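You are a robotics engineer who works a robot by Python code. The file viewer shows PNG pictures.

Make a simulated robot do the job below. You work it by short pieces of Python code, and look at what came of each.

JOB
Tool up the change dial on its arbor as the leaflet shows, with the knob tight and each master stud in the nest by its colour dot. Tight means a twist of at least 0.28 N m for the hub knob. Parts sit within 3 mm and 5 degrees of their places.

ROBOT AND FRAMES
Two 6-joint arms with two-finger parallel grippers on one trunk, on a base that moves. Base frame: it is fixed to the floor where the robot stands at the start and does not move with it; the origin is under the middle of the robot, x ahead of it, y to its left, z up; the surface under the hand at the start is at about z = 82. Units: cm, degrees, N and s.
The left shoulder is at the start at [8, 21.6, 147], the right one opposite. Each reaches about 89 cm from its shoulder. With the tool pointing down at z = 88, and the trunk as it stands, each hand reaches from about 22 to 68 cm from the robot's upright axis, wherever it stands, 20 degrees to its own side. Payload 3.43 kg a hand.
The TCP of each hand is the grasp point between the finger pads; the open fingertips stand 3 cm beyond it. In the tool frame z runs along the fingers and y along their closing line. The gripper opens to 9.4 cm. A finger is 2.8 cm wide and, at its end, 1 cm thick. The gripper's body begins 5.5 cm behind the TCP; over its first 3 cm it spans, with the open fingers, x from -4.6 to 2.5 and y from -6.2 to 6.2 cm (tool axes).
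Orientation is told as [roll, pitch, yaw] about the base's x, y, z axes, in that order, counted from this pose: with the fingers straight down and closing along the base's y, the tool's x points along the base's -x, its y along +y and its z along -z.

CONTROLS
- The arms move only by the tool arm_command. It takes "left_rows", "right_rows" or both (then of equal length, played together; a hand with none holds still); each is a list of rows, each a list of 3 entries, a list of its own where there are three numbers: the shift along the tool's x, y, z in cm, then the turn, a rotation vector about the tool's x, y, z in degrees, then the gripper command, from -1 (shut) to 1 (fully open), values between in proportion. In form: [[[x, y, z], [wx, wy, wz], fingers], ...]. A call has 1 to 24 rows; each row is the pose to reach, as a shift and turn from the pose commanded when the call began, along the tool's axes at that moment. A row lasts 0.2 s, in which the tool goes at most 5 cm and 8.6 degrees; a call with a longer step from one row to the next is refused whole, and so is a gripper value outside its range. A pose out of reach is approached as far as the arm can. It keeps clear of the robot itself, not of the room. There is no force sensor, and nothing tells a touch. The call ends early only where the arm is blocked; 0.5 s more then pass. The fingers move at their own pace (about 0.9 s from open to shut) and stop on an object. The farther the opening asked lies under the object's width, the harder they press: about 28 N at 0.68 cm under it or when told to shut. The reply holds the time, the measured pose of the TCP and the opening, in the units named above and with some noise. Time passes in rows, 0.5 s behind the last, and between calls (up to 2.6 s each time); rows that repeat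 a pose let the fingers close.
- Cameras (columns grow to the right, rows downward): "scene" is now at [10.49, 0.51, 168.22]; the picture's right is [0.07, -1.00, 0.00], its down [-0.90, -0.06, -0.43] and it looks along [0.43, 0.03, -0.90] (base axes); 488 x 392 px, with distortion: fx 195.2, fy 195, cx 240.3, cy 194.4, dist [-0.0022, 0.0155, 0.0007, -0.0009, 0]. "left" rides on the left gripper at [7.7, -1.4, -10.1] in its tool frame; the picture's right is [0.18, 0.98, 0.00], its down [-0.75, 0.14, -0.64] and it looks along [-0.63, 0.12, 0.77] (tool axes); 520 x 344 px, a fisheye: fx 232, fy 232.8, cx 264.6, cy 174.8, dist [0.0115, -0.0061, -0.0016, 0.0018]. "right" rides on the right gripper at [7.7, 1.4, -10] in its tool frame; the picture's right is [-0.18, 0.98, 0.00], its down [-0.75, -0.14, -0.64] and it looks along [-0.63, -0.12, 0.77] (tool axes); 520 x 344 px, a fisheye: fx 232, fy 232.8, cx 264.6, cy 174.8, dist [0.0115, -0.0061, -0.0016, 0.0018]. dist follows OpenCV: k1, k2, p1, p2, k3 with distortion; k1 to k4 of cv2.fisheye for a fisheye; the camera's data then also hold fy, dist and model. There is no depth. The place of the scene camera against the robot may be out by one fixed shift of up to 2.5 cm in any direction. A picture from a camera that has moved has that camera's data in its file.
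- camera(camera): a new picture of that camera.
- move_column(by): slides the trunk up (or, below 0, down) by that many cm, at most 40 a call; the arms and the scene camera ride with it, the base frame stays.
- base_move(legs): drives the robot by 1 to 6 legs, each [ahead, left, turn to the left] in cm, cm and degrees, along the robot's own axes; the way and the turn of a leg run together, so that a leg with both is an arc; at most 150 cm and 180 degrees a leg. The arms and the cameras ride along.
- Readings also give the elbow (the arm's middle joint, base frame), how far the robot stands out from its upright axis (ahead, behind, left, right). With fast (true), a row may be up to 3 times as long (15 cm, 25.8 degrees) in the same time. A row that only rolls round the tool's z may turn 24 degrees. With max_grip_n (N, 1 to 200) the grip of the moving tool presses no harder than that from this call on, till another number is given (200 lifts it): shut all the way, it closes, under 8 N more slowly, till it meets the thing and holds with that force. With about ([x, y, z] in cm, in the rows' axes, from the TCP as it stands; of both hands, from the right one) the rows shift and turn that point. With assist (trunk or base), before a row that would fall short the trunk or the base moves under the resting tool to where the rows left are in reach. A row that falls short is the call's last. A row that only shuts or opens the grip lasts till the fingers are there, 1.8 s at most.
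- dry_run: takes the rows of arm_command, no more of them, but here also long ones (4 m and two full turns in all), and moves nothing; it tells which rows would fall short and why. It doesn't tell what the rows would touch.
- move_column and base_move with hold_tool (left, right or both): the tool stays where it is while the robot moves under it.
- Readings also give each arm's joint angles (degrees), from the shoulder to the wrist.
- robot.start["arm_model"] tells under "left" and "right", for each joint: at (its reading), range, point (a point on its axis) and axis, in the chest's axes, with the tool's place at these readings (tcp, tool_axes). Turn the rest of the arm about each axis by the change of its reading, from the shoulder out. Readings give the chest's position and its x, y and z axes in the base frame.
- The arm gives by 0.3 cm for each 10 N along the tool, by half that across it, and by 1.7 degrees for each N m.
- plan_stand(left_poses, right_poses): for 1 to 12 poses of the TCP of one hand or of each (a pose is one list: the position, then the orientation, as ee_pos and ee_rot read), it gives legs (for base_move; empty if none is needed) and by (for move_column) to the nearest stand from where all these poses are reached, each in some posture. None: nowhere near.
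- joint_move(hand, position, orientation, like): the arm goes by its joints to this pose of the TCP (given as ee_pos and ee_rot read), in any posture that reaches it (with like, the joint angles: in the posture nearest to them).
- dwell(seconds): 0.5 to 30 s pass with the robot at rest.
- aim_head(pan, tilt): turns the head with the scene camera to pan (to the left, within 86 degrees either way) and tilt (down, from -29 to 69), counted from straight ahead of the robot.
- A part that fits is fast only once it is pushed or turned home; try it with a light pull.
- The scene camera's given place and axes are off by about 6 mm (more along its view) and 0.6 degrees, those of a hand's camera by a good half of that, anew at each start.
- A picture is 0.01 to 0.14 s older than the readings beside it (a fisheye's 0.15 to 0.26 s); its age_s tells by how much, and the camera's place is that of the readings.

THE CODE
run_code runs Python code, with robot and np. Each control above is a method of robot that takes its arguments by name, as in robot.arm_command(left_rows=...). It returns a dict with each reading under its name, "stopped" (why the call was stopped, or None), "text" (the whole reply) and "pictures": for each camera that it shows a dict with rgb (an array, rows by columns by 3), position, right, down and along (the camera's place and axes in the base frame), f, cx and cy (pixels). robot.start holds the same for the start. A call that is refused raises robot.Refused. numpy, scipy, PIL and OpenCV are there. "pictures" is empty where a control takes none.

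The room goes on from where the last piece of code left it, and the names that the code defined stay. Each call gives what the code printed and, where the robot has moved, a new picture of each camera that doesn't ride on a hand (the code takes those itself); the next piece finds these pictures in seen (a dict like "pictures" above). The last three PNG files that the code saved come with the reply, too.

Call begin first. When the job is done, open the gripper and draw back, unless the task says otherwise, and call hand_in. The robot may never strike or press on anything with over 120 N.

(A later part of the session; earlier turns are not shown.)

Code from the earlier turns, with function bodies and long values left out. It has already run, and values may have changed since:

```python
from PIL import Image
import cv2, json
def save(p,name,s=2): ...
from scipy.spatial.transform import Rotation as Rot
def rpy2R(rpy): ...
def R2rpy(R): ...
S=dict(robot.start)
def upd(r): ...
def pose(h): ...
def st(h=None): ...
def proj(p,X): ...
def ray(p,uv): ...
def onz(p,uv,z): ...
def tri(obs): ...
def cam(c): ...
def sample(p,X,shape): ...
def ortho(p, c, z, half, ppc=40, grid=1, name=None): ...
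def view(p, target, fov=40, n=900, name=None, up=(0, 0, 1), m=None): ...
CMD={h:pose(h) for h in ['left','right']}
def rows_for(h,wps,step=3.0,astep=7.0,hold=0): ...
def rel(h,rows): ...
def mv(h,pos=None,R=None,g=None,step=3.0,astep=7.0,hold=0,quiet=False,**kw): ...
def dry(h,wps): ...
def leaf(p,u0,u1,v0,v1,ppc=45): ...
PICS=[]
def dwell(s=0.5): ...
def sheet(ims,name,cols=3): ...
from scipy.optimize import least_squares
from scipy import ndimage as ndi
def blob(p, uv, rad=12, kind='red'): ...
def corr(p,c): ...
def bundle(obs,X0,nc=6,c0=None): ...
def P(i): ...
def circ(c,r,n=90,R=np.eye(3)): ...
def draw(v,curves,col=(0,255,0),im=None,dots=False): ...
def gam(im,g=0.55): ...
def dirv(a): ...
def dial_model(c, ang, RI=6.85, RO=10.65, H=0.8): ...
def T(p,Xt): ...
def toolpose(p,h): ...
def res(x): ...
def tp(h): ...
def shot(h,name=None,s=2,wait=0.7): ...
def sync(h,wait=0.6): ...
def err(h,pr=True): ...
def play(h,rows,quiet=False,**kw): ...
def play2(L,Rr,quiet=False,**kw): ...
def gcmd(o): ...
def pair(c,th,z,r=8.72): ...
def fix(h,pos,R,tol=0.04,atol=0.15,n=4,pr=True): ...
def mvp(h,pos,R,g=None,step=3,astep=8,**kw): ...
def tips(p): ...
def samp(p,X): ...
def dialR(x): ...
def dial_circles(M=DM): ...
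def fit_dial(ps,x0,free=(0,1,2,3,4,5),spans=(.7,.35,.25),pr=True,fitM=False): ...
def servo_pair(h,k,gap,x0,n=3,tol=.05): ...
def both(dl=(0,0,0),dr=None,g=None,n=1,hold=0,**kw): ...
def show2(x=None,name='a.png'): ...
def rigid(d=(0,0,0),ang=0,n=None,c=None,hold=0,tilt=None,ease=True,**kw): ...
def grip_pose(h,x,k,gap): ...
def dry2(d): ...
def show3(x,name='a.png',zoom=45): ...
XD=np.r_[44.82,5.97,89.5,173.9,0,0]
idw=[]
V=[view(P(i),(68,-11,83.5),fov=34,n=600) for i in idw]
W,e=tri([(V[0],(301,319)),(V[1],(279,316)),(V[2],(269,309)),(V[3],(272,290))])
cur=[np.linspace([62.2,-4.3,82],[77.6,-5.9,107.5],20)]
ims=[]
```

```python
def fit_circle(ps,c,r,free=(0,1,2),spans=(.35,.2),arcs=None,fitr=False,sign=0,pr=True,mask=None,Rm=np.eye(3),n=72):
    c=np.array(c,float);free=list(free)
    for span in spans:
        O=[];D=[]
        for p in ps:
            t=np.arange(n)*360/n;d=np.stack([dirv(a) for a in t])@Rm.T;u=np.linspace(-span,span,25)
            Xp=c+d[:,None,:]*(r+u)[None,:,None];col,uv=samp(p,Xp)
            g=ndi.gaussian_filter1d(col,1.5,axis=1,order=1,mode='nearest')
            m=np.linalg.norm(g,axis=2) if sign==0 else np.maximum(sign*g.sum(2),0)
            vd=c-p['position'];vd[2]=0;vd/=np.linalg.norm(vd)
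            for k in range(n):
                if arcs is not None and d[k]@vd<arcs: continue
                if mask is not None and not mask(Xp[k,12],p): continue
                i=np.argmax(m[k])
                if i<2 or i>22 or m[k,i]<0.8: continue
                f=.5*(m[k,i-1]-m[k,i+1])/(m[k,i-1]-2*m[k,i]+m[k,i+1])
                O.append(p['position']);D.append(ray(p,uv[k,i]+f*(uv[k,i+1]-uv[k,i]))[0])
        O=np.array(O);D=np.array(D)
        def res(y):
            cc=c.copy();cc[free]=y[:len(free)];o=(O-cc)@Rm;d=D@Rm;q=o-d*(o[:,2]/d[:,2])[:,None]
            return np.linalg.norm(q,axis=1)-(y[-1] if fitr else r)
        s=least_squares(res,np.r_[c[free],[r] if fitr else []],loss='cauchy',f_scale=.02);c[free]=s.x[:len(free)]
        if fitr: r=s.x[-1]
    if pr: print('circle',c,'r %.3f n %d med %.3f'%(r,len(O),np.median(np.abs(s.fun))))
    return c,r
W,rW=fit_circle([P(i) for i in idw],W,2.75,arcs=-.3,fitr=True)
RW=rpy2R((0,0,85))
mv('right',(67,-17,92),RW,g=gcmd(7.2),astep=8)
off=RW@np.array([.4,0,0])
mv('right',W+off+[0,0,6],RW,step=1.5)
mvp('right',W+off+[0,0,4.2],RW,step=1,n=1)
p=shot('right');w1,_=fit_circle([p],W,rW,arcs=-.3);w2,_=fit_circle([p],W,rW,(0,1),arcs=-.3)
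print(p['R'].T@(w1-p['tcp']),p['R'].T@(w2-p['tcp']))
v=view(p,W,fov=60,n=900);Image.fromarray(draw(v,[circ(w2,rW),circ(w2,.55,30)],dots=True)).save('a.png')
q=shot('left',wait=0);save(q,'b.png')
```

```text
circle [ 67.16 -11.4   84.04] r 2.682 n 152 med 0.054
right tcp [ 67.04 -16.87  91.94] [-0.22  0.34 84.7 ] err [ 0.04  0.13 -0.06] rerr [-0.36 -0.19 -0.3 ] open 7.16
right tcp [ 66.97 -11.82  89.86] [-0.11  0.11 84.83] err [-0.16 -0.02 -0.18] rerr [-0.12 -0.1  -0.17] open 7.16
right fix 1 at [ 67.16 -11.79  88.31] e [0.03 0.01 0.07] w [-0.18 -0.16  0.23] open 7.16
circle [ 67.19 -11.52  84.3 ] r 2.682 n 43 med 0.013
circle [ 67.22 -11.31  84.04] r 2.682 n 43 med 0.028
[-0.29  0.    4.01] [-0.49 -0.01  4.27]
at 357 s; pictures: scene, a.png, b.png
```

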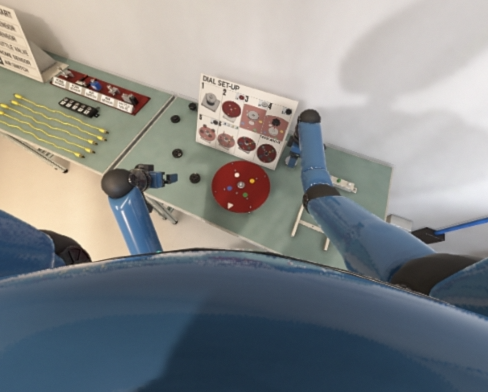

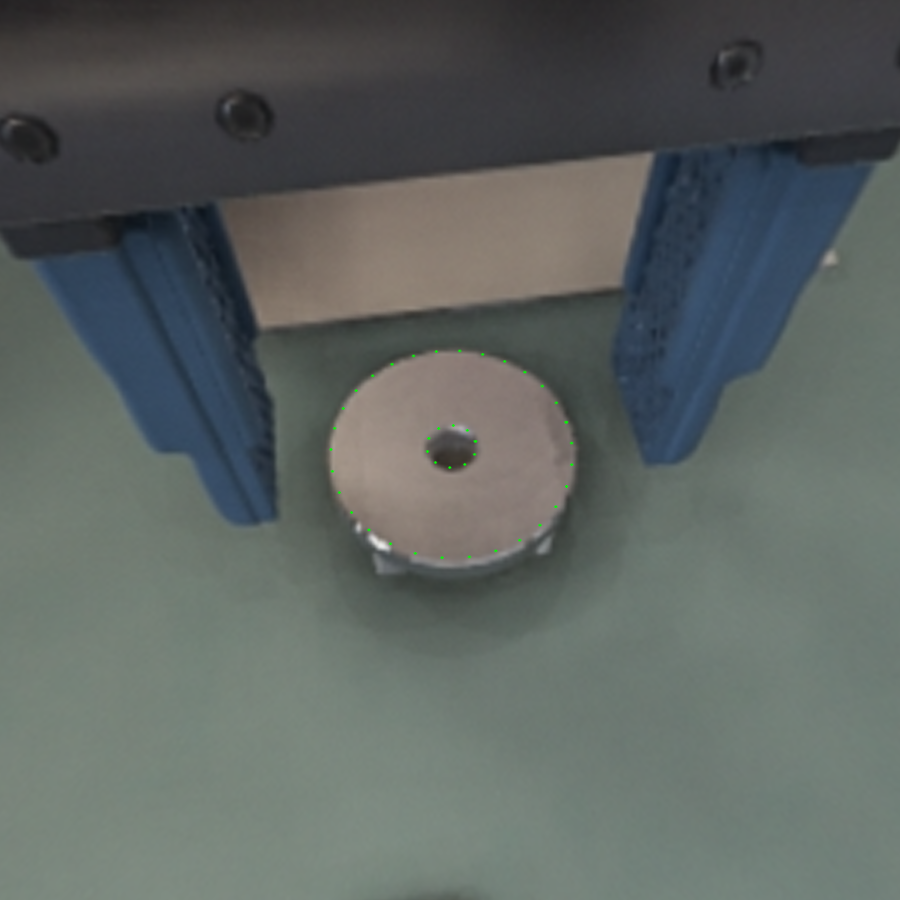

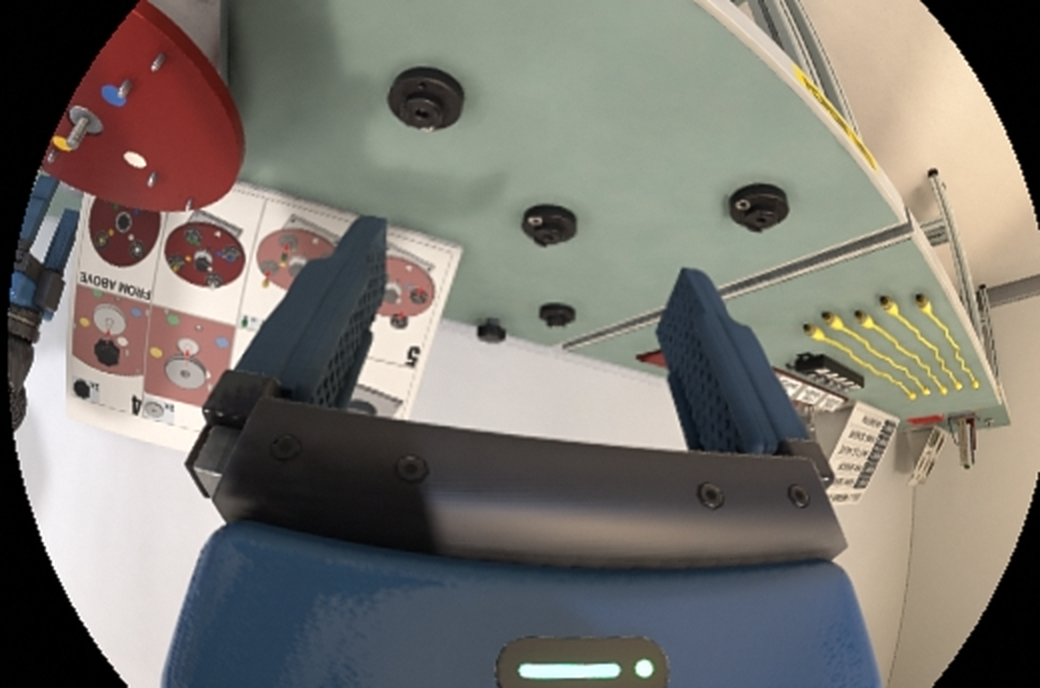

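```python
def d(h,dp,**kw): return mv(h,CMD[h][0]+np.array(dp,float),**kw)
d('right',(0,0,-1.95),step=.5)
mv('right',g=gcmd(6.0),hold=1,quiet=True);mv('right',g=-1,hold=4)
d('right',(0,0,1.5),step=.5)
p=shot('right');rW=S['right_opening']/2+.02
w1,_=fit_circle([p],T(p,[-.45,0,2.45])[0],rW,arcs=.4,Rm=p['R']);print(p['R'].T@(w1-p['tcp']))
v=view(p,w1,fov=45,n=900);Image.fromarray(draw(v,[circ(w1,rW),circ(w1,.55,30),circ(w1-[0,0,.6],rW)],dots=True)).save('a.png')
```

```text
right tcp [ 67.17 -11.76  86.23] [-0.05  0.17 85.13] err [ 0.01  0.03 -0.13] rerr [ 0.    0.12 -0.09] open 7.16
right tcp [ 67.19 -11.82  86.33] [ 0.08 -0.14 85.25] err [ 0.04 -0.03 -0.04] rerr [0.32 0.23 0.02] open 5.53
right tcp [ 67.21 -11.78  87.85] [ 0.09 -0.09 85.3 ] err [ 0.06  0.01 -0.01] rerr [0.27 0.24 0.08] open 5.53
circle [ 67.16 -11.62  85.71] r 2.785 n 27 med 0.019
[-0.1   0.07  2.15]
at 362 s; pictures: scene, a.png
```

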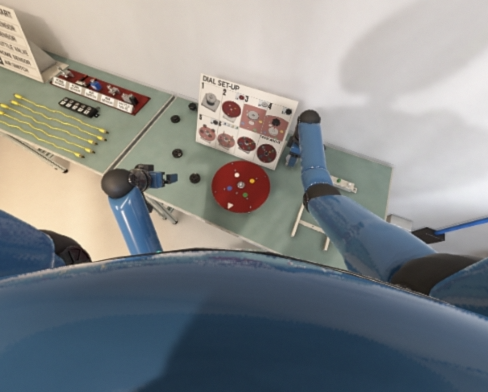

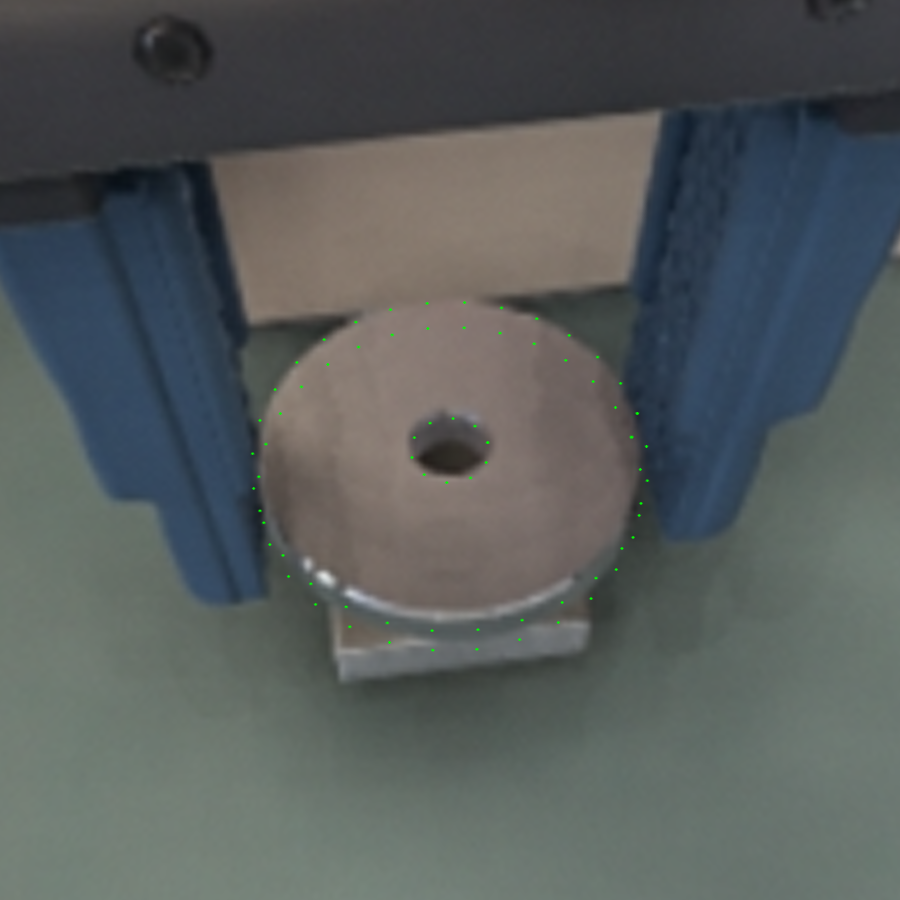

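```python
def intool(p,v,uv,z):
    o=p['R'].T@(v['position']-p['tcp']);dd=p['R'].T@ray(v,uv)[0];return o+dd*(z-o[2])/dd[2]
wt=intool(p,v,(450,443),2.42);print(wt)
w1=T(p,wt)[0]
Image.fromarray(draw(v,[circ(w1,2.76),circ(w1,.58,30),circ(w1-[0,0,.6],2.76)],dots=True)).save('b.png')
mv('right',(65,-17,90),RW,step=2)
r=upd(robot.move_column(by=9));sync('right');sync('left')
tgt=np.r_[XD[:2],93.6]-RW@wt
mv('right',(50,-8,99),RW);mv('right',tgt+[0,0,1.5],RW);mvp('right',tgt,RW,step=1,n=1)
def see_rel(h,x0=XD,wait=.6):
    p=shot(h,wait=wait);x=fit_dial([p],x0,(0,1,2,3),pr=False);CMD[h]=(p['tcp'],p['R']);return p,x
p,x=see_rel('right');print(x,T(p,wt)[0]-x[:3])
v=view(p,T(p,wt)[0],fov=60,n=900);Image.fromarray(draw(v,[circ(np.r_[x[:2],x[2]+1.8],.45,30),circ(T(p,wt)[0],.58,30)],dots=True)).save('a.png')
```

```text
[-0.4   0.02  2.42]
right tcp [ 64.93 -16.99  89.94] [ 0.08 -0.09 85.27] err [-0.07  0.01 -0.06] rerr [0.09 0.07 0.27] open 5.53
right tcp [50.15 -8.12 98.99] [ 0.05 -0.07 84.72] err [ 0.15 -0.12 -0.01] rerr [ 0.07  0.04 -0.28] open 5.53
right tcp [44.75  5.42 97.3 ] [-0.05 -0.06 84.73] err [-0.05 -0.16 -0.22] rerr [ 0.06 -0.06 -0.27] open 5.53
right fix 1 at [44.69  5.61 96.03] e [-0.12  0.04  0.01] w [0.12 0.02 0.33] open 5.53
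[ 44.79   6.1   89.5  173.96   0.     0.  ] [-0.09 -0.08  4.11]
at 373 s; pictures: scene, b.png, a.png
```

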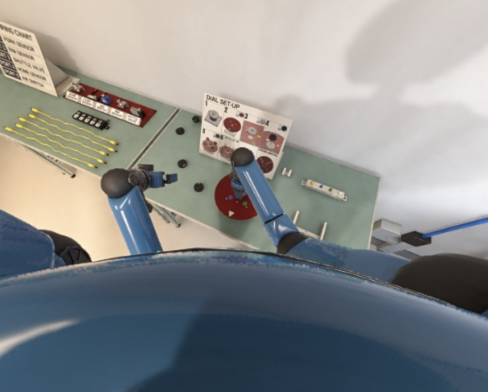

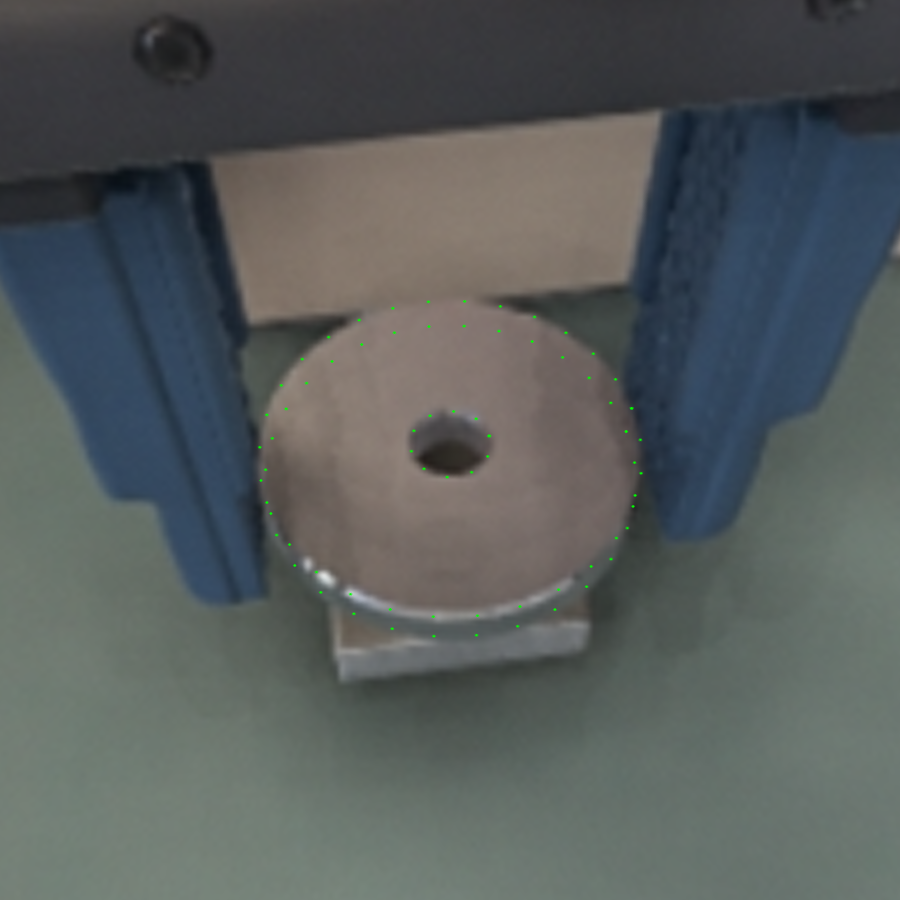

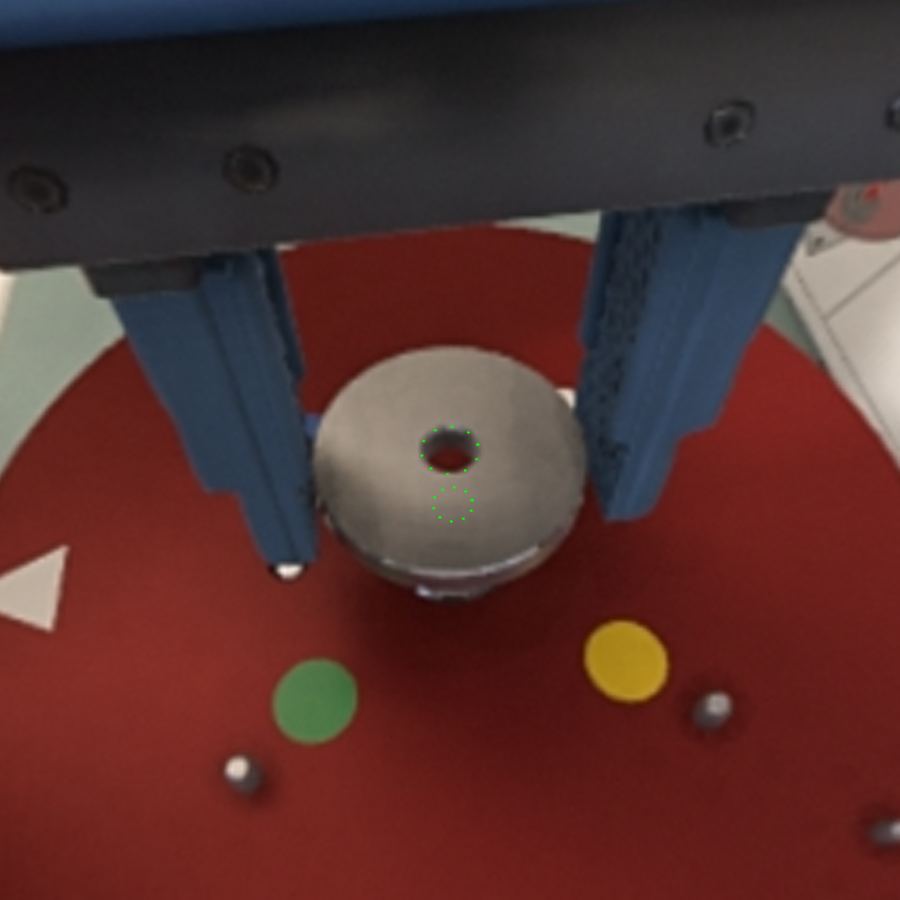

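```python
def servo_pt(h,pt,tgt_dial,R=None,n=3,tol=.04,step=.6,pr=True):
    # bring the tool point pt to tgt_dial (in the dial's frame)
    for i in range(n+1):
        p,x=see_rel(h);t=x[:3]+dialR(x)@np.array(tgt_dial,float);e=T(p,pt)[0]-t
        if pr: print(h,'off',e,'rpy',R2rpy(p['R']))
        if (np.abs(e[:2]).max()<tol and abs(e[2])<2.5*tol) or i==n: break
        Rt=p['R'] if R is None else R
        mv(h,t-Rt@pt,Rt,step=step,quiet=True)
    return p,x
p,x=servo_pt('right',wt,(0,0,2.65))
def pw(name):
    v=view(p,T(p,wt)[0],fov=28,n=700);Image.fromarray(draw(v,[circ(np.r_[x[:2],x[2]+1.8],.42,30)],dots=True)).save(name)
pw('a.png')
d('right',(0,0,-.7),step=.25);p,x=see_rel('right');print(T(p,wt)[0]-x[:3]);pw('b.png')
```

```text
right off [-0.09 -0.09  1.46] rpy [ 0.03 -0.12 85.33]
right off [0.09 0.05 0.03] rpy [ 0.02  0.04 85.28]
right off [0.   0.03 0.05] rpy [-0.09 -0.01 85.35]
right tcp [44.79  5.69 93.84] [ 0.01 -0.09 85.39] err [-0.09 -0.02 -0.12] rerr [0.09 0.09 0.04] open 5.53
[-0.02 -0.01  1.98]
at 378 s; pictures: scene, a.png, b.png
```

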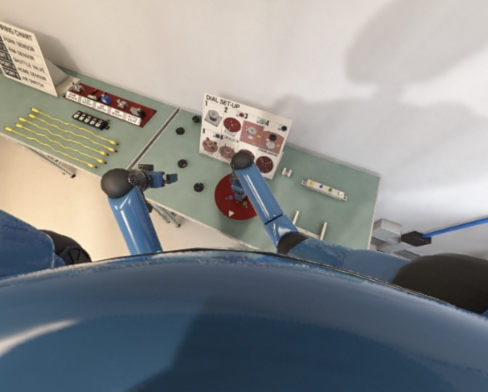

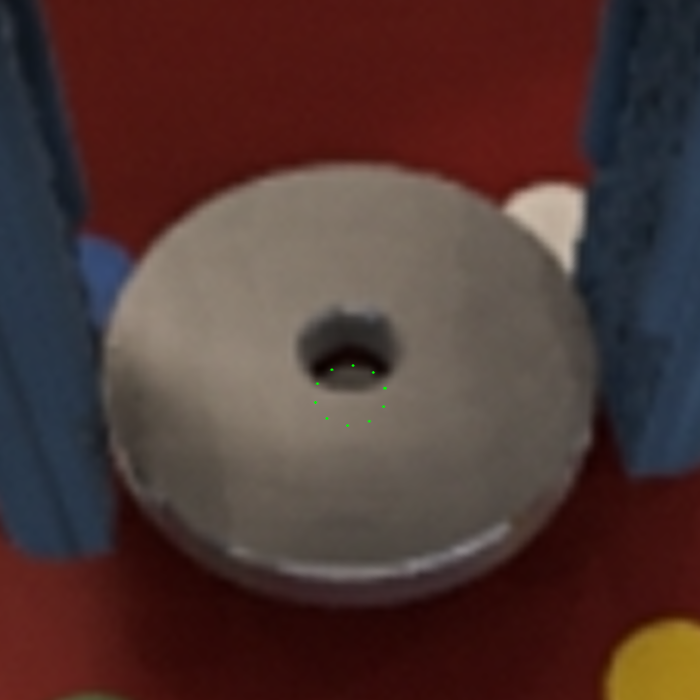

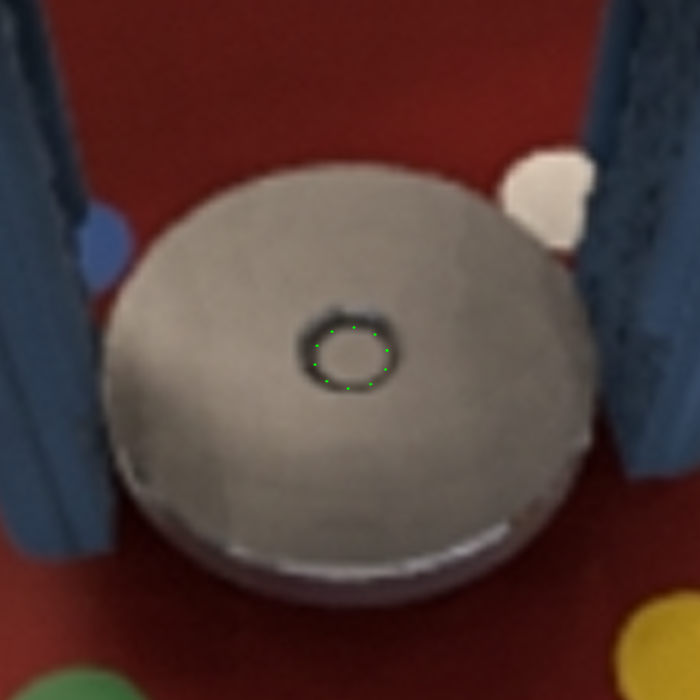

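```python
d('right',(0,0,-1.45),step=.4);p,x=see_rel('right');print(T(p,wt)[0]-x[:3]);pw('a.png')
mv('right',g=gcmd(6.8),hold=3,quiet=True)
d('right',(0,0,5),step=1);p,x=see_rel('right');print(x)
v=view(p,x[:3],fov=40,n=800);Image.fromarray(draw(v,[circ(x[:3]+[0,0,1.8],.42,30),circ(x[:3]+[0,0,.6],2.76),circ(x[:3],2.76)],dots=True)).save('b.png')
```

```text
right tcp [44.78  5.64 92.83] [-0.   -0.08 85.31] err [-0.01 -0.05  0.45] rerr [ 0.02 -0.02 -0.07] open 5.53
[-0.01 -0.01  0.84]
right tcp [44.8   5.81 97.45] [-0.   -0.09 85.26] err [ 0.02  0.17 -0.38] rerr [-0.01 -0.   -0.06] open 6.83
[ 44.8    6.14  89.49 173.9    0.     0.  ]
at 383 s; pictures: scene, a.png, b.png
```

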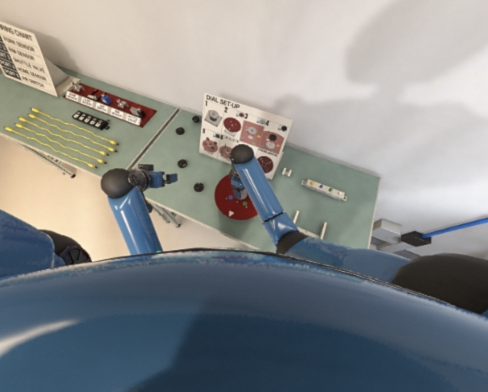

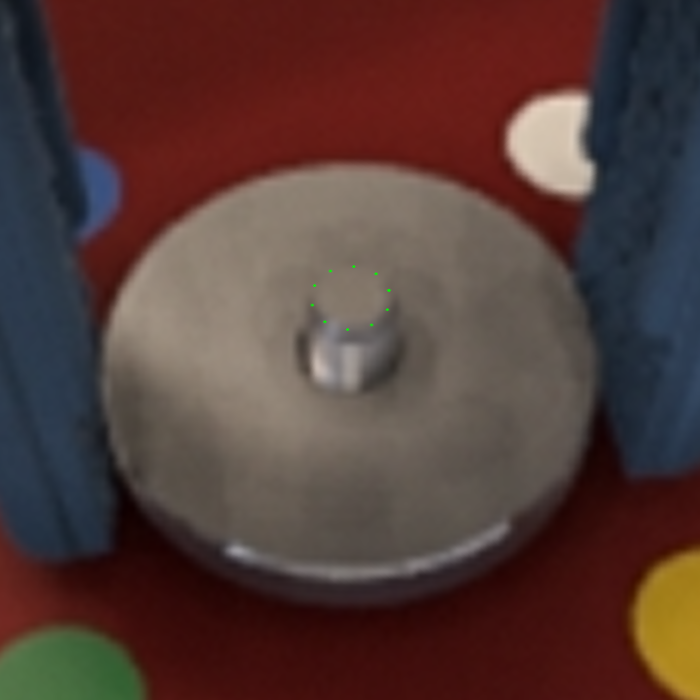

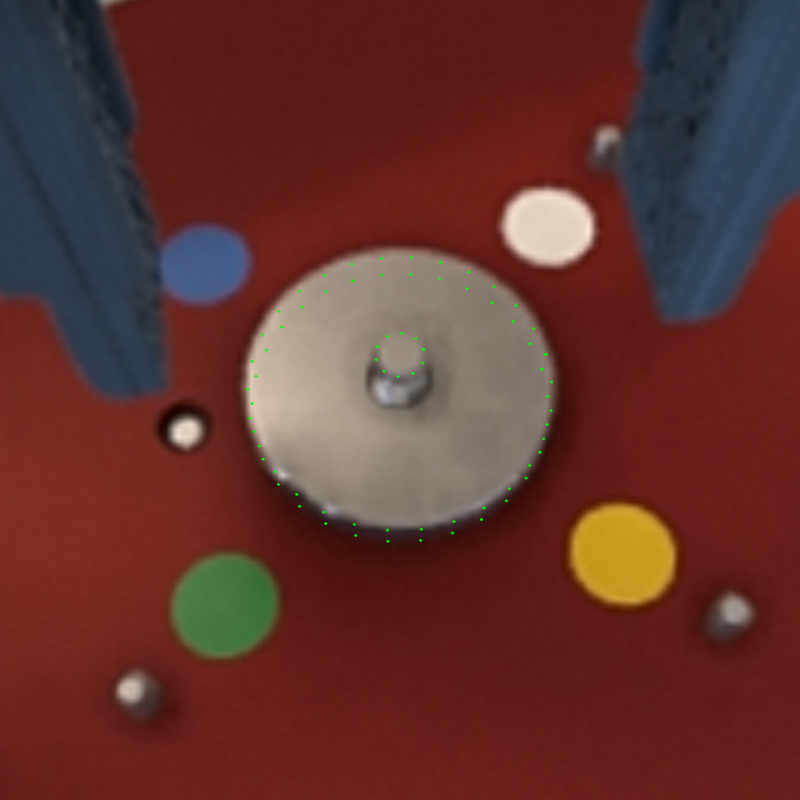

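```python
mv('right',(45,-6,98),(0,-20,85),g=1)
mv('right',(45,-11,91),(0,-38,85),step=2)
p=shot('right');x=fit_dial([p],XD,(0,1,2,3))
v=view(p,x[:3]+[0,0,.5],fov=24,n=1200,m=700);v['rgb']=gam(v['rgb'],.7)
Image.fromarray(draw(v,[circ(x[:3]+[0,0,1.8],.42,30),circ(x[:3]+[0,0,.8],2.78),circ(x[:3],2.78)],dots=True)).save('a.png')
```

```text
right tcp [44.88 -6.18 98.03] [ -0.09 -20.14  84.98] err [-0.12 -0.18  0.03] rerr [ 0.13 -0.1  -0.05] open 9.39
right tcp [ 45.   -11.06  90.94] [ -0.03 -37.97  84.94] err [ 0.   -0.06 -0.06] rerr [-0.03 -0.02 -0.08] open 9.39
dial [ 44.85   6.3   89.51 173.25   0.     0.  ] n [13 21  0  0  0] med res 0.018
at 387 s; pictures: scene, a.png
```

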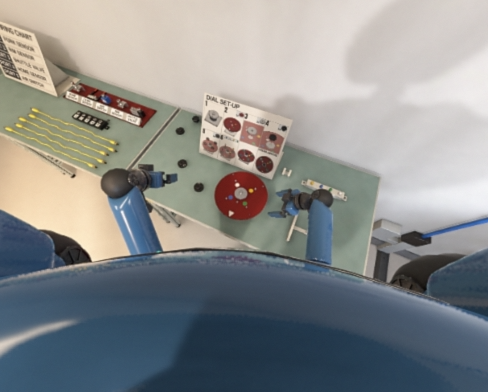

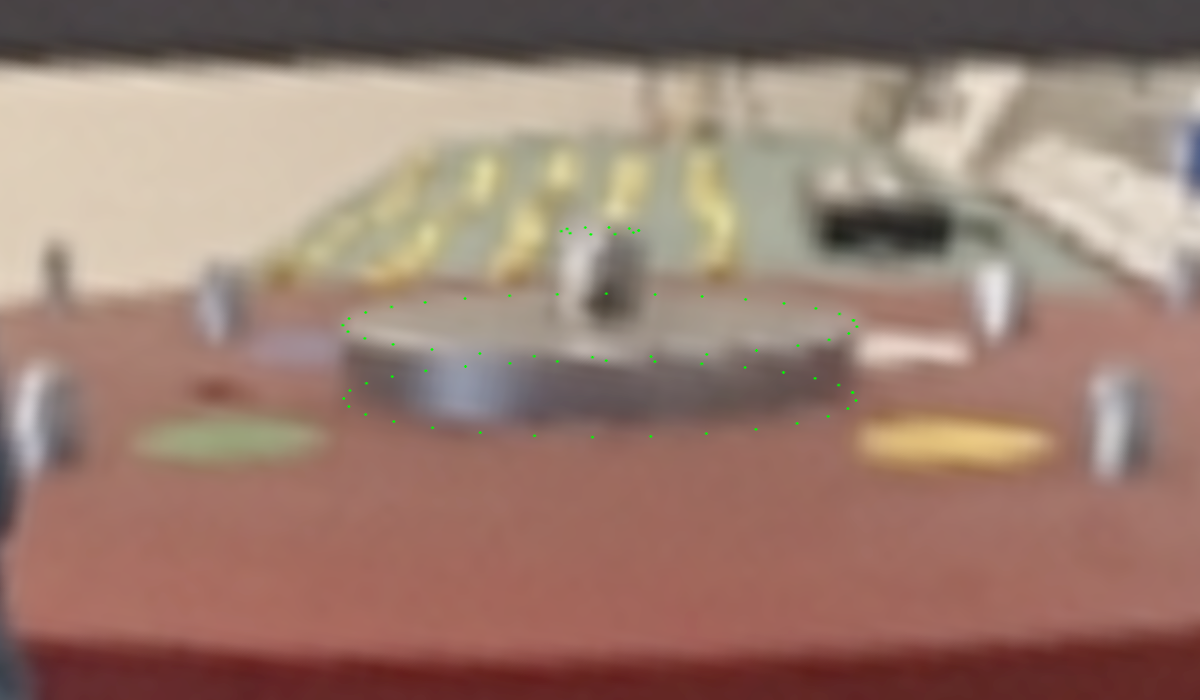

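```python
def rob():
    x,y,h=S['robot x, y, heading'];return np.array([x,y,0.]),Rot.from_euler('z',h,degrees=True).as_matrix(),h
def rp(p): o,Q,h=rob();return o+Q@np.array(p,float)
def drive(x,y,hd):
    o,Q,h=rob();dd=Q.T@(np.array([x,y,0.])-o)
    r=upd(robot.base_move(legs=[[float(dd[0]),float(dd[1]),0.],[0.,0.,float(hd-h)]]));print(S['robot x, y, heading'],S['time'],S['stands out'])
    sync('left');sync('right');return r
mv('right',(45,-16,100),(0,-25,70))
mv('right',rp((44,-24,108)),(0,-25,15),astep=8)
mv('right',rp((42,-24,122)),(0,-60,15),astep=8)
mv('left',rp((44,24,114)),(0,-35,15),astep=8)
drive(0,-8.2,-6)
drive(3,30,-20);st()
```

```text
right tcp [ 45.08 -16.17 100.16] [ -0.02 -24.99  69.88] err [ 0.08 -0.17  0.16] rerr [-0.02 -0.01 -0.12] open 9.39
right tcp [ 48.81 -19.66 108.16] [  0.24 -25.05  14.87] err [-0.   -0.06  0.16] rerr [ 0.22  0.01 -0.03] open 9.39
['right hand out of reach, approached as far as the arm can: row 3 (row 3: joint 3 at its end (1 is at the shoulder); short by 1.0 cm and 2.0 degrees)']
right [ 47.89 -19.88 115.25] [  0.21 -43.58  14.85]
Traceback (most recent call last):
  File "code50", line 11, in <module>
    mv('right',rp((42,-24,122)),(0,-60,15),astep=8)
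    ~~^^^^^^^^^^^^^^^^^^^^^^^^^^^^^^^^^^^^^^^^^^^^^
  File "code3", line 36, in mv
    return play(h,rows_for(h,[(pos,R,g)],step,astep,hold),quiet,**kw)
  File "code24", line 28, in play
    print([l for l in r['text'].split('\n') if 'short' in l or 'block' in l or 'stop' in l]); sync(h); print(h,CMD[h][0],R2rpy(CMD[h][1])); raise RuntimeError('move ended early')
                                                                                                                                            ^^^^^^^^^^^^^^^^^^^^^^^^^^^^^^^^^^^^^^
RuntimeError: move ended early
at 391 s; pictures: scene
```

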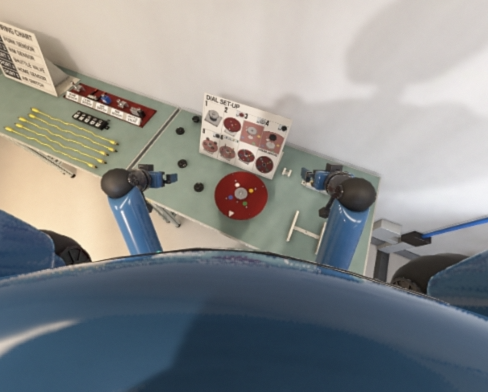

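```python
mv('right',rp((50,-24,119)),(0,-42,15),astep=8)
mv('left',rp((47,24,114)),(0,-35,15),astep=8)
drive(0,-8.2,-6)
drive(3,30,-20);st()
```

```text
right tcp [ 54.67 -18.18 119.18] [  0.03 -41.97  14.88] err [ 0.08 -0.19  0.18] rerr [ 0.01  0.03 -0.1 ] open 9.39
left tcp [ 39.03  27.55 113.98] [ -0.33 -34.95  15.17] err [ 0.14  0.09 -0.02] rerr [-0.27 -0.03 -0.02] open 9.37
[0.39, -8.15, -6.6] 395.6 [53.0, 34.8, 35.9, 35.8]
[2.91, 30.03, -20.4] 400.7 [53.0, 35.9, 37.1, 36.4]
left [ 55.19  36.11 114.08] [ -0.2 -34.9 -20.5] open 9.37 q [5.7, -1.6, 0.0, 137.4, 3.8, -101.0, -4.1] t 401.9
right [ 41.16 -10.16 119.14] [  0.1 -42.1 -20.8] open 9.39 q [5.3, 4.3, 0.0, 139.1, 3.4, -101.4, -2.9] t 401.9
at 402 s; pictures: scene
```

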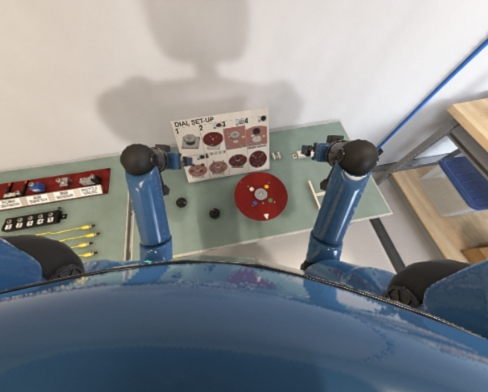

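```python
mv('left',(66,51,113),(0,-25,-6),astep=8)
r=upd(robot.move_column(by=-16));sync('left');sync('right');st()
idk=[]
for pos,rr in [((72,54,92),(0,-10,-6)),((79,53,92),(0,-25,-6)),((81,50,91),(0,-25,-6)),((78,57,91),(0,-25,-40))]:
    mv('left',pos,rr,astep=8);idk.append(shot('left')['id'])
print(idk)
V=[view(P(i),(86,49.3,83.5),fov=26,n=600) for i in idk]
sheet([gam(v['rgb']) for v in V],'a.png',2)
sheet([cv2.resize(PICS[i]['rgb'],None,fx=1.5,fy=1.5,interpolation=cv2.INTER_CUBIC) for i in idk],'b.png',2)
```

```text
left tcp [ 66.06  51.1  112.97] [  0.29 -24.96  -6.01] err [ 0.06  0.1  -0.03] rerr [0.26 0.01 0.11] open 9.37
left [65.96 50.96 97.12] [  0.3 -25.1  -5.9] open 9.37 q [26.9, 16.2, 0.0, 115.4, 5.3, -106.9, -9.9] t 408.1
right [ 41.2  -10.39 103.2 ] [  0.1 -42.1 -20.8] open 9.39 q [5.3, 4.2, 0.0, 139.0, 3.4, -101.2, -2.9] t 408.1
left tcp [72.09 53.94 91.92] [ -0.34 -10.03  -5.93] err [ 0.09 -0.06 -0.08] rerr [-0.33  0.01  0.01] open 9.37
left tcp [78.99 52.73 92.14] [ -0.19 -24.6   -5.86] err [-0.01 -0.27  0.14] rerr [-0.13  0.42  0.06] open 9.37
left tcp [80.94 49.81 91.02] [ -0.28 -24.91  -5.8 ] err [-0.06 -0.19  0.02] rerr [-0.24  0.11  0.08] open 9.37
left tcp [78.08 56.91 91.02] [ -0.17 -25.59 -39.79] err [ 0.08 -0.09  0.02] rerr [-0.49 -0.36  0.13] open 9.37
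[141, 142, 143, 144]
at 415 s; pictures: scene, a.png, b.png
```

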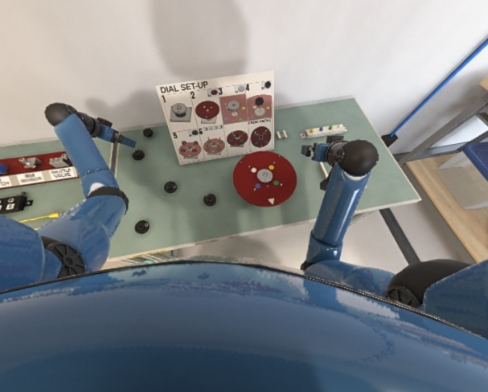

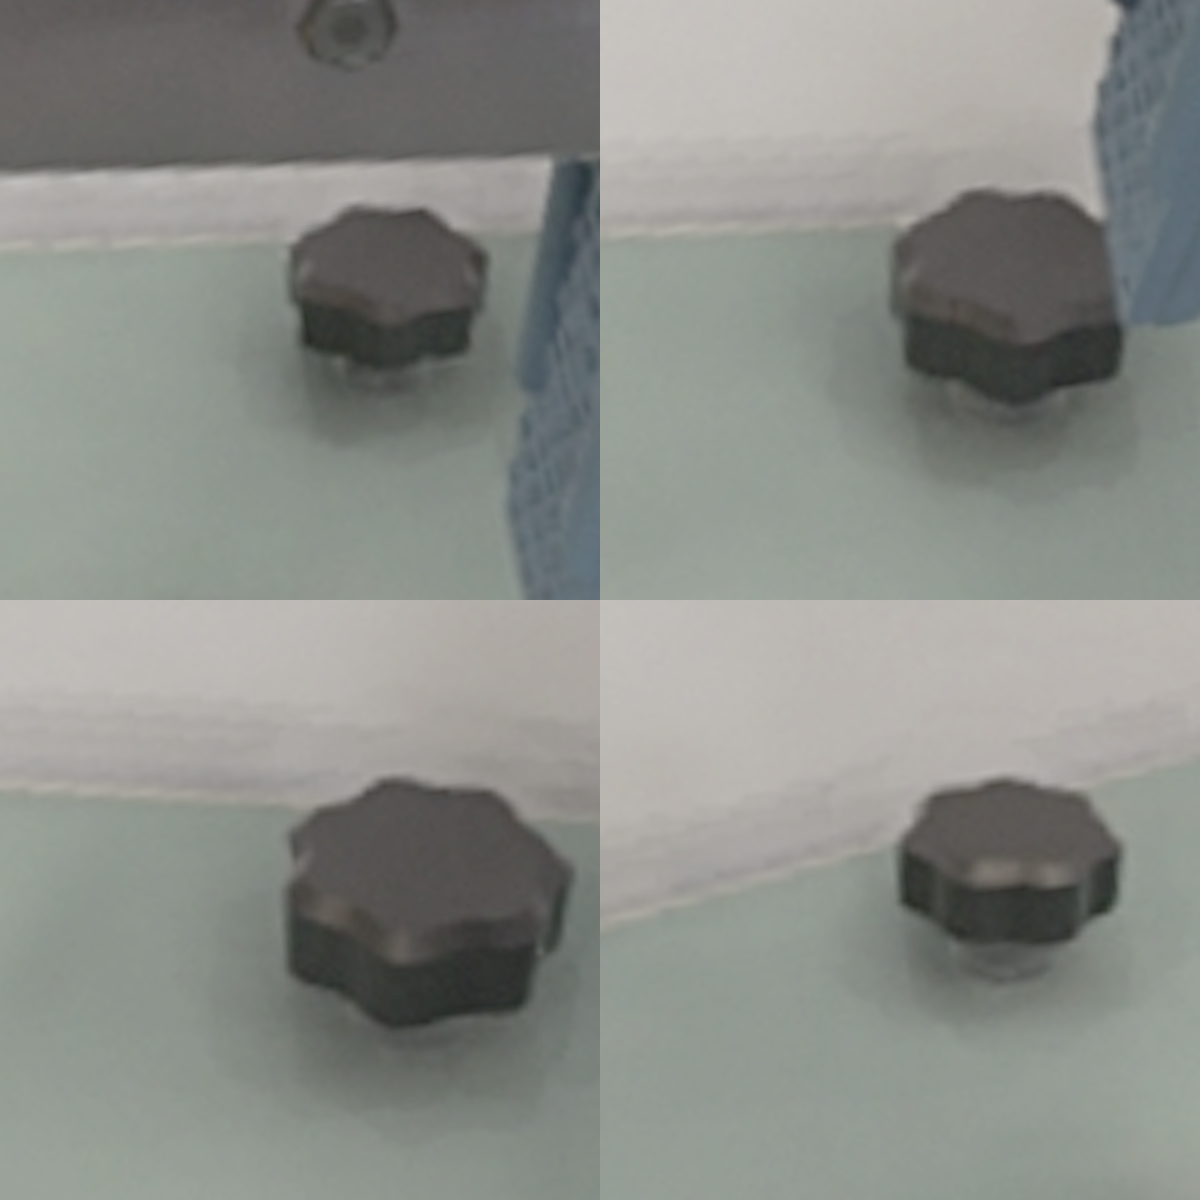

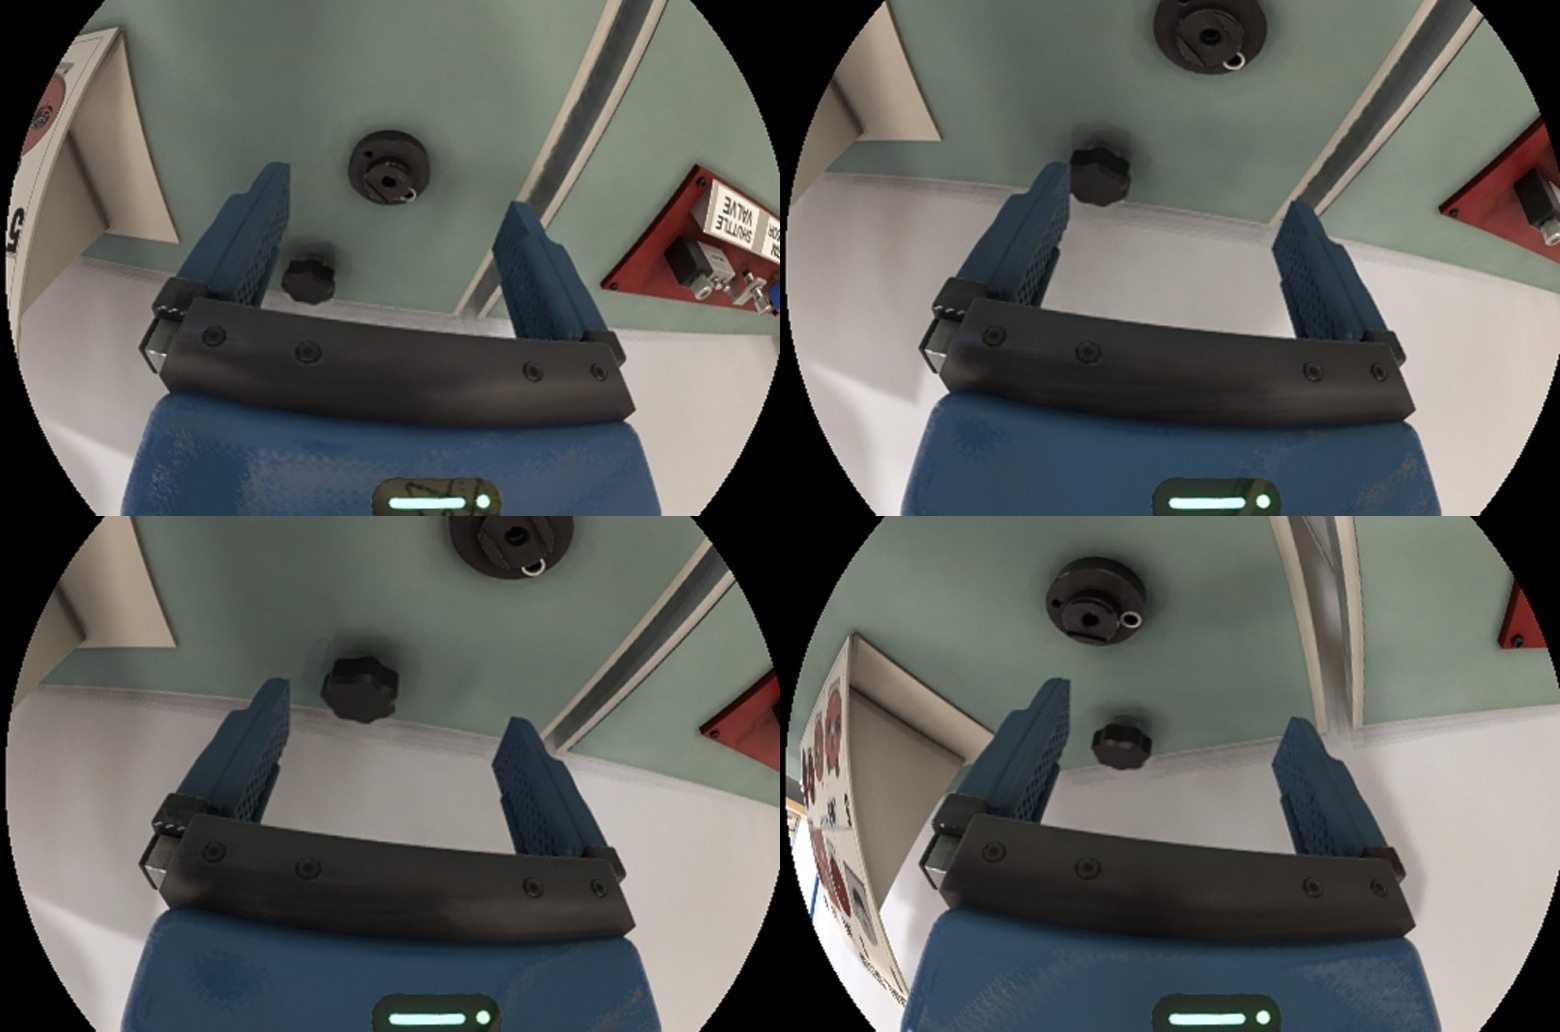

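```python
K,e=tri([(V[0],(388,250)),(V[1],(410,252)),(V[2],(428,255)),(V[3],(410,225))]);print(K,e)
print('back edge',onz(V[2],[(10,190),(590,222)],81.9),onz(V[3],[(10,320),(590,165)],81.9))
print('bench corner',tri([(P(141),(455/1.5,316/1.5)),(P(143),(543/1.5,(752-516)/1.5)),(P(144),((1322-780)/1.5,(733-516)/1.5))]))
def star(c,ph,ro=2.15,ri=1.9,n=96):
    t=np.linspace(0,2*np.pi,n+1);r=(ro+ri)/2+(ro-ri)/2*np.cos(8*(t-np.radians(ph)));return np.array(c)+np.stack([r*np.cos(t),r*np.sin(t),0*t],1)
sheet([ortho(dict(P(i),rgb=gam(PICS[i]['rgb'])),K,K[2]-.3,3.5,80,1) for i in idk],'b.png',2)
```

```text
[84.91 47.54 85.18] [array([2.8, 6.3]), array([ 4.9, -3.4]), array([-7.4,  2.7]), array([-3.5, -5.8])]
back edge [[91.44 55.08 81.9 ]
 [90.27 43.62 81.9 ]] [[91.26 53.18 81.9 ]
 [89.   37.15 81.9 ]]
bench corner (array([90.66, 60.92, 83.16]), [array([1.8, 0.3]), array([-1.1, -2.3]), array([-0.6,  2.1])])
at 415 s; pictures: b.png
```

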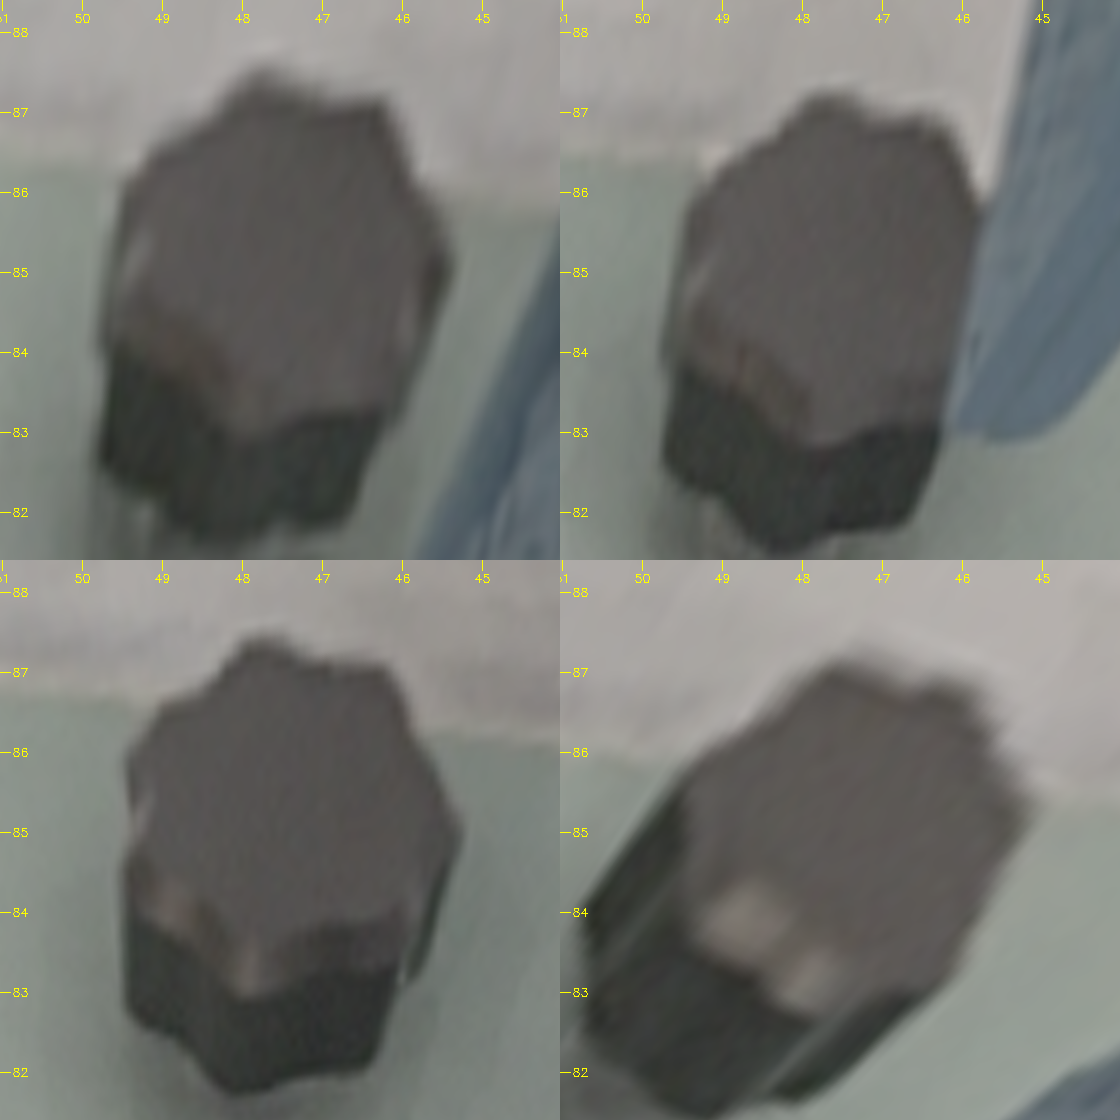

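```python
RK=rpy2R((0,-20,-6));Kc=np.array([85.1,47.47,84.3]);tk=Kc-1.9*RK[:,2]
print(tk);dry('left',[(tk+[0,0,5],RK),(tk,RK)])
mv('left',(80,50,92),RK,g=gcmd(6.8),astep=8)
mv('left',tk+[0,0,4],RK,step=1.5);mvp('left',tk+[0,0,2.6],RK,step=1,n=1)
p=shot('left');ik=p['id']
v=view(p,Kc,fov=50,n=800);v['rgb']=gam(v['rgb'])
Image.fromarray(draw(v,[circ((85.1,47.47,84.9),2.15),circ((85.1,47.47,83.5),2.15),circ((85.1,47.47,81.9),1.0)],dots=True)).save('a.png')
```

```text
[84.45 47.54 86.09]
every row is in reach
left tcp [80.12 50.   92.07] [ -0.06 -20.07  -5.83] err [0.12 0.   0.07] rerr [-0.06 -0.06  0.15] open 6.78
left tcp [84.38 47.58 90.24] [ -0.08 -20.09  -5.93] err [-0.07  0.04  0.16] rerr [-0.08 -0.09  0.04] open 6.78
left fix 1 at [84.5  47.55 88.65] e [ 0.05  0.02 -0.04] w [-0.02 -0.11 -0.04] open 6.78
at 421 s; pictures: scene, a.png
```

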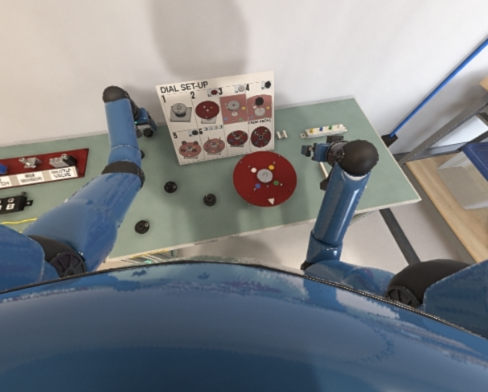

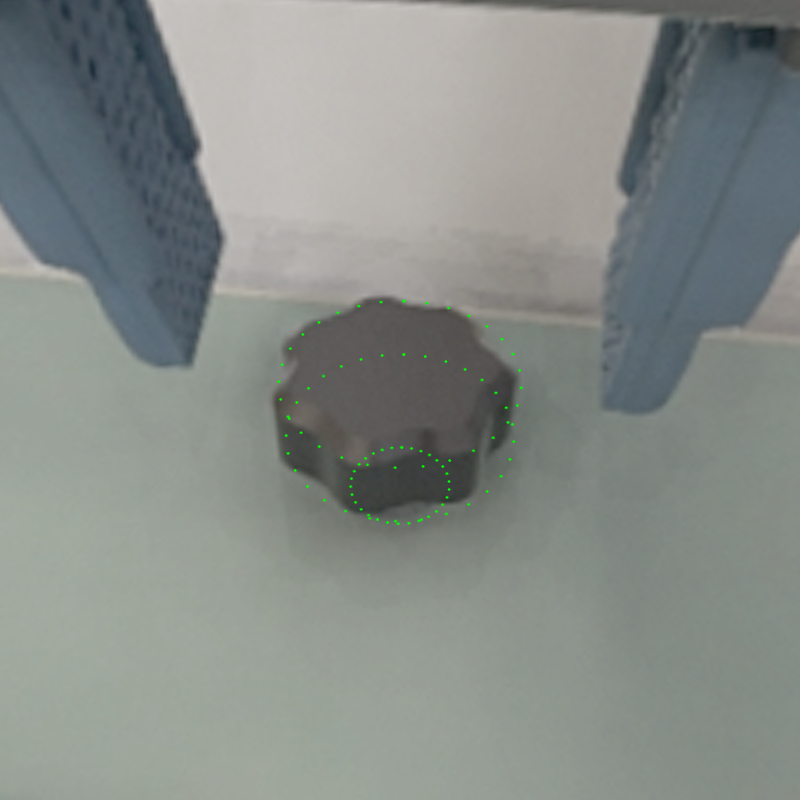

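```python
d('left',(0.0,.1,-2.55),step=.7)
mv('left',g=gcmd(5.0),hold=1,quiet=True);mv('left',g=-1,hold=5)
p0=shot('left');print(p0['tcp'])
d('left',(0,0,1.5),step=.5);d('left',(-3,0,4.5),step=1.5)
p=shot('left')
sheet([gam(view(q,T(q,[0,0,1.9])[0],fov=45,n=700)['rgb']) for q in (p0,p)],'a.png',2)
ZK=p0['tcp'][2]
```

```text
left tcp [84.35 47.42 86.13] [ -0.2  -20.01  -5.97] err [-0.15 -0.24  0.03] rerr [-0.16  0.11  0.01] open 6.78
left tcp [84.35 47.41 86.16] [ -0.25 -20.04  -5.95] err [-0.15 -0.24  0.06] rerr [-0.22  0.1   0.01] open 4.22
[84.34 47.41 86.16]
left tcp [84.44 47.55 87.46] [ -0.09 -19.91  -6.05] err [-0.06 -0.1  -0.14] rerr [-0.05  0.2  -0.04] open 4.22
left tcp [81.61 47.39 92.13] [ -0.06 -19.98  -6.11] err [ 0.1  -0.26  0.03] rerr [-0.03  0.13 -0.09] open 4.22
at 429 s; pictures: scene, a.png
```

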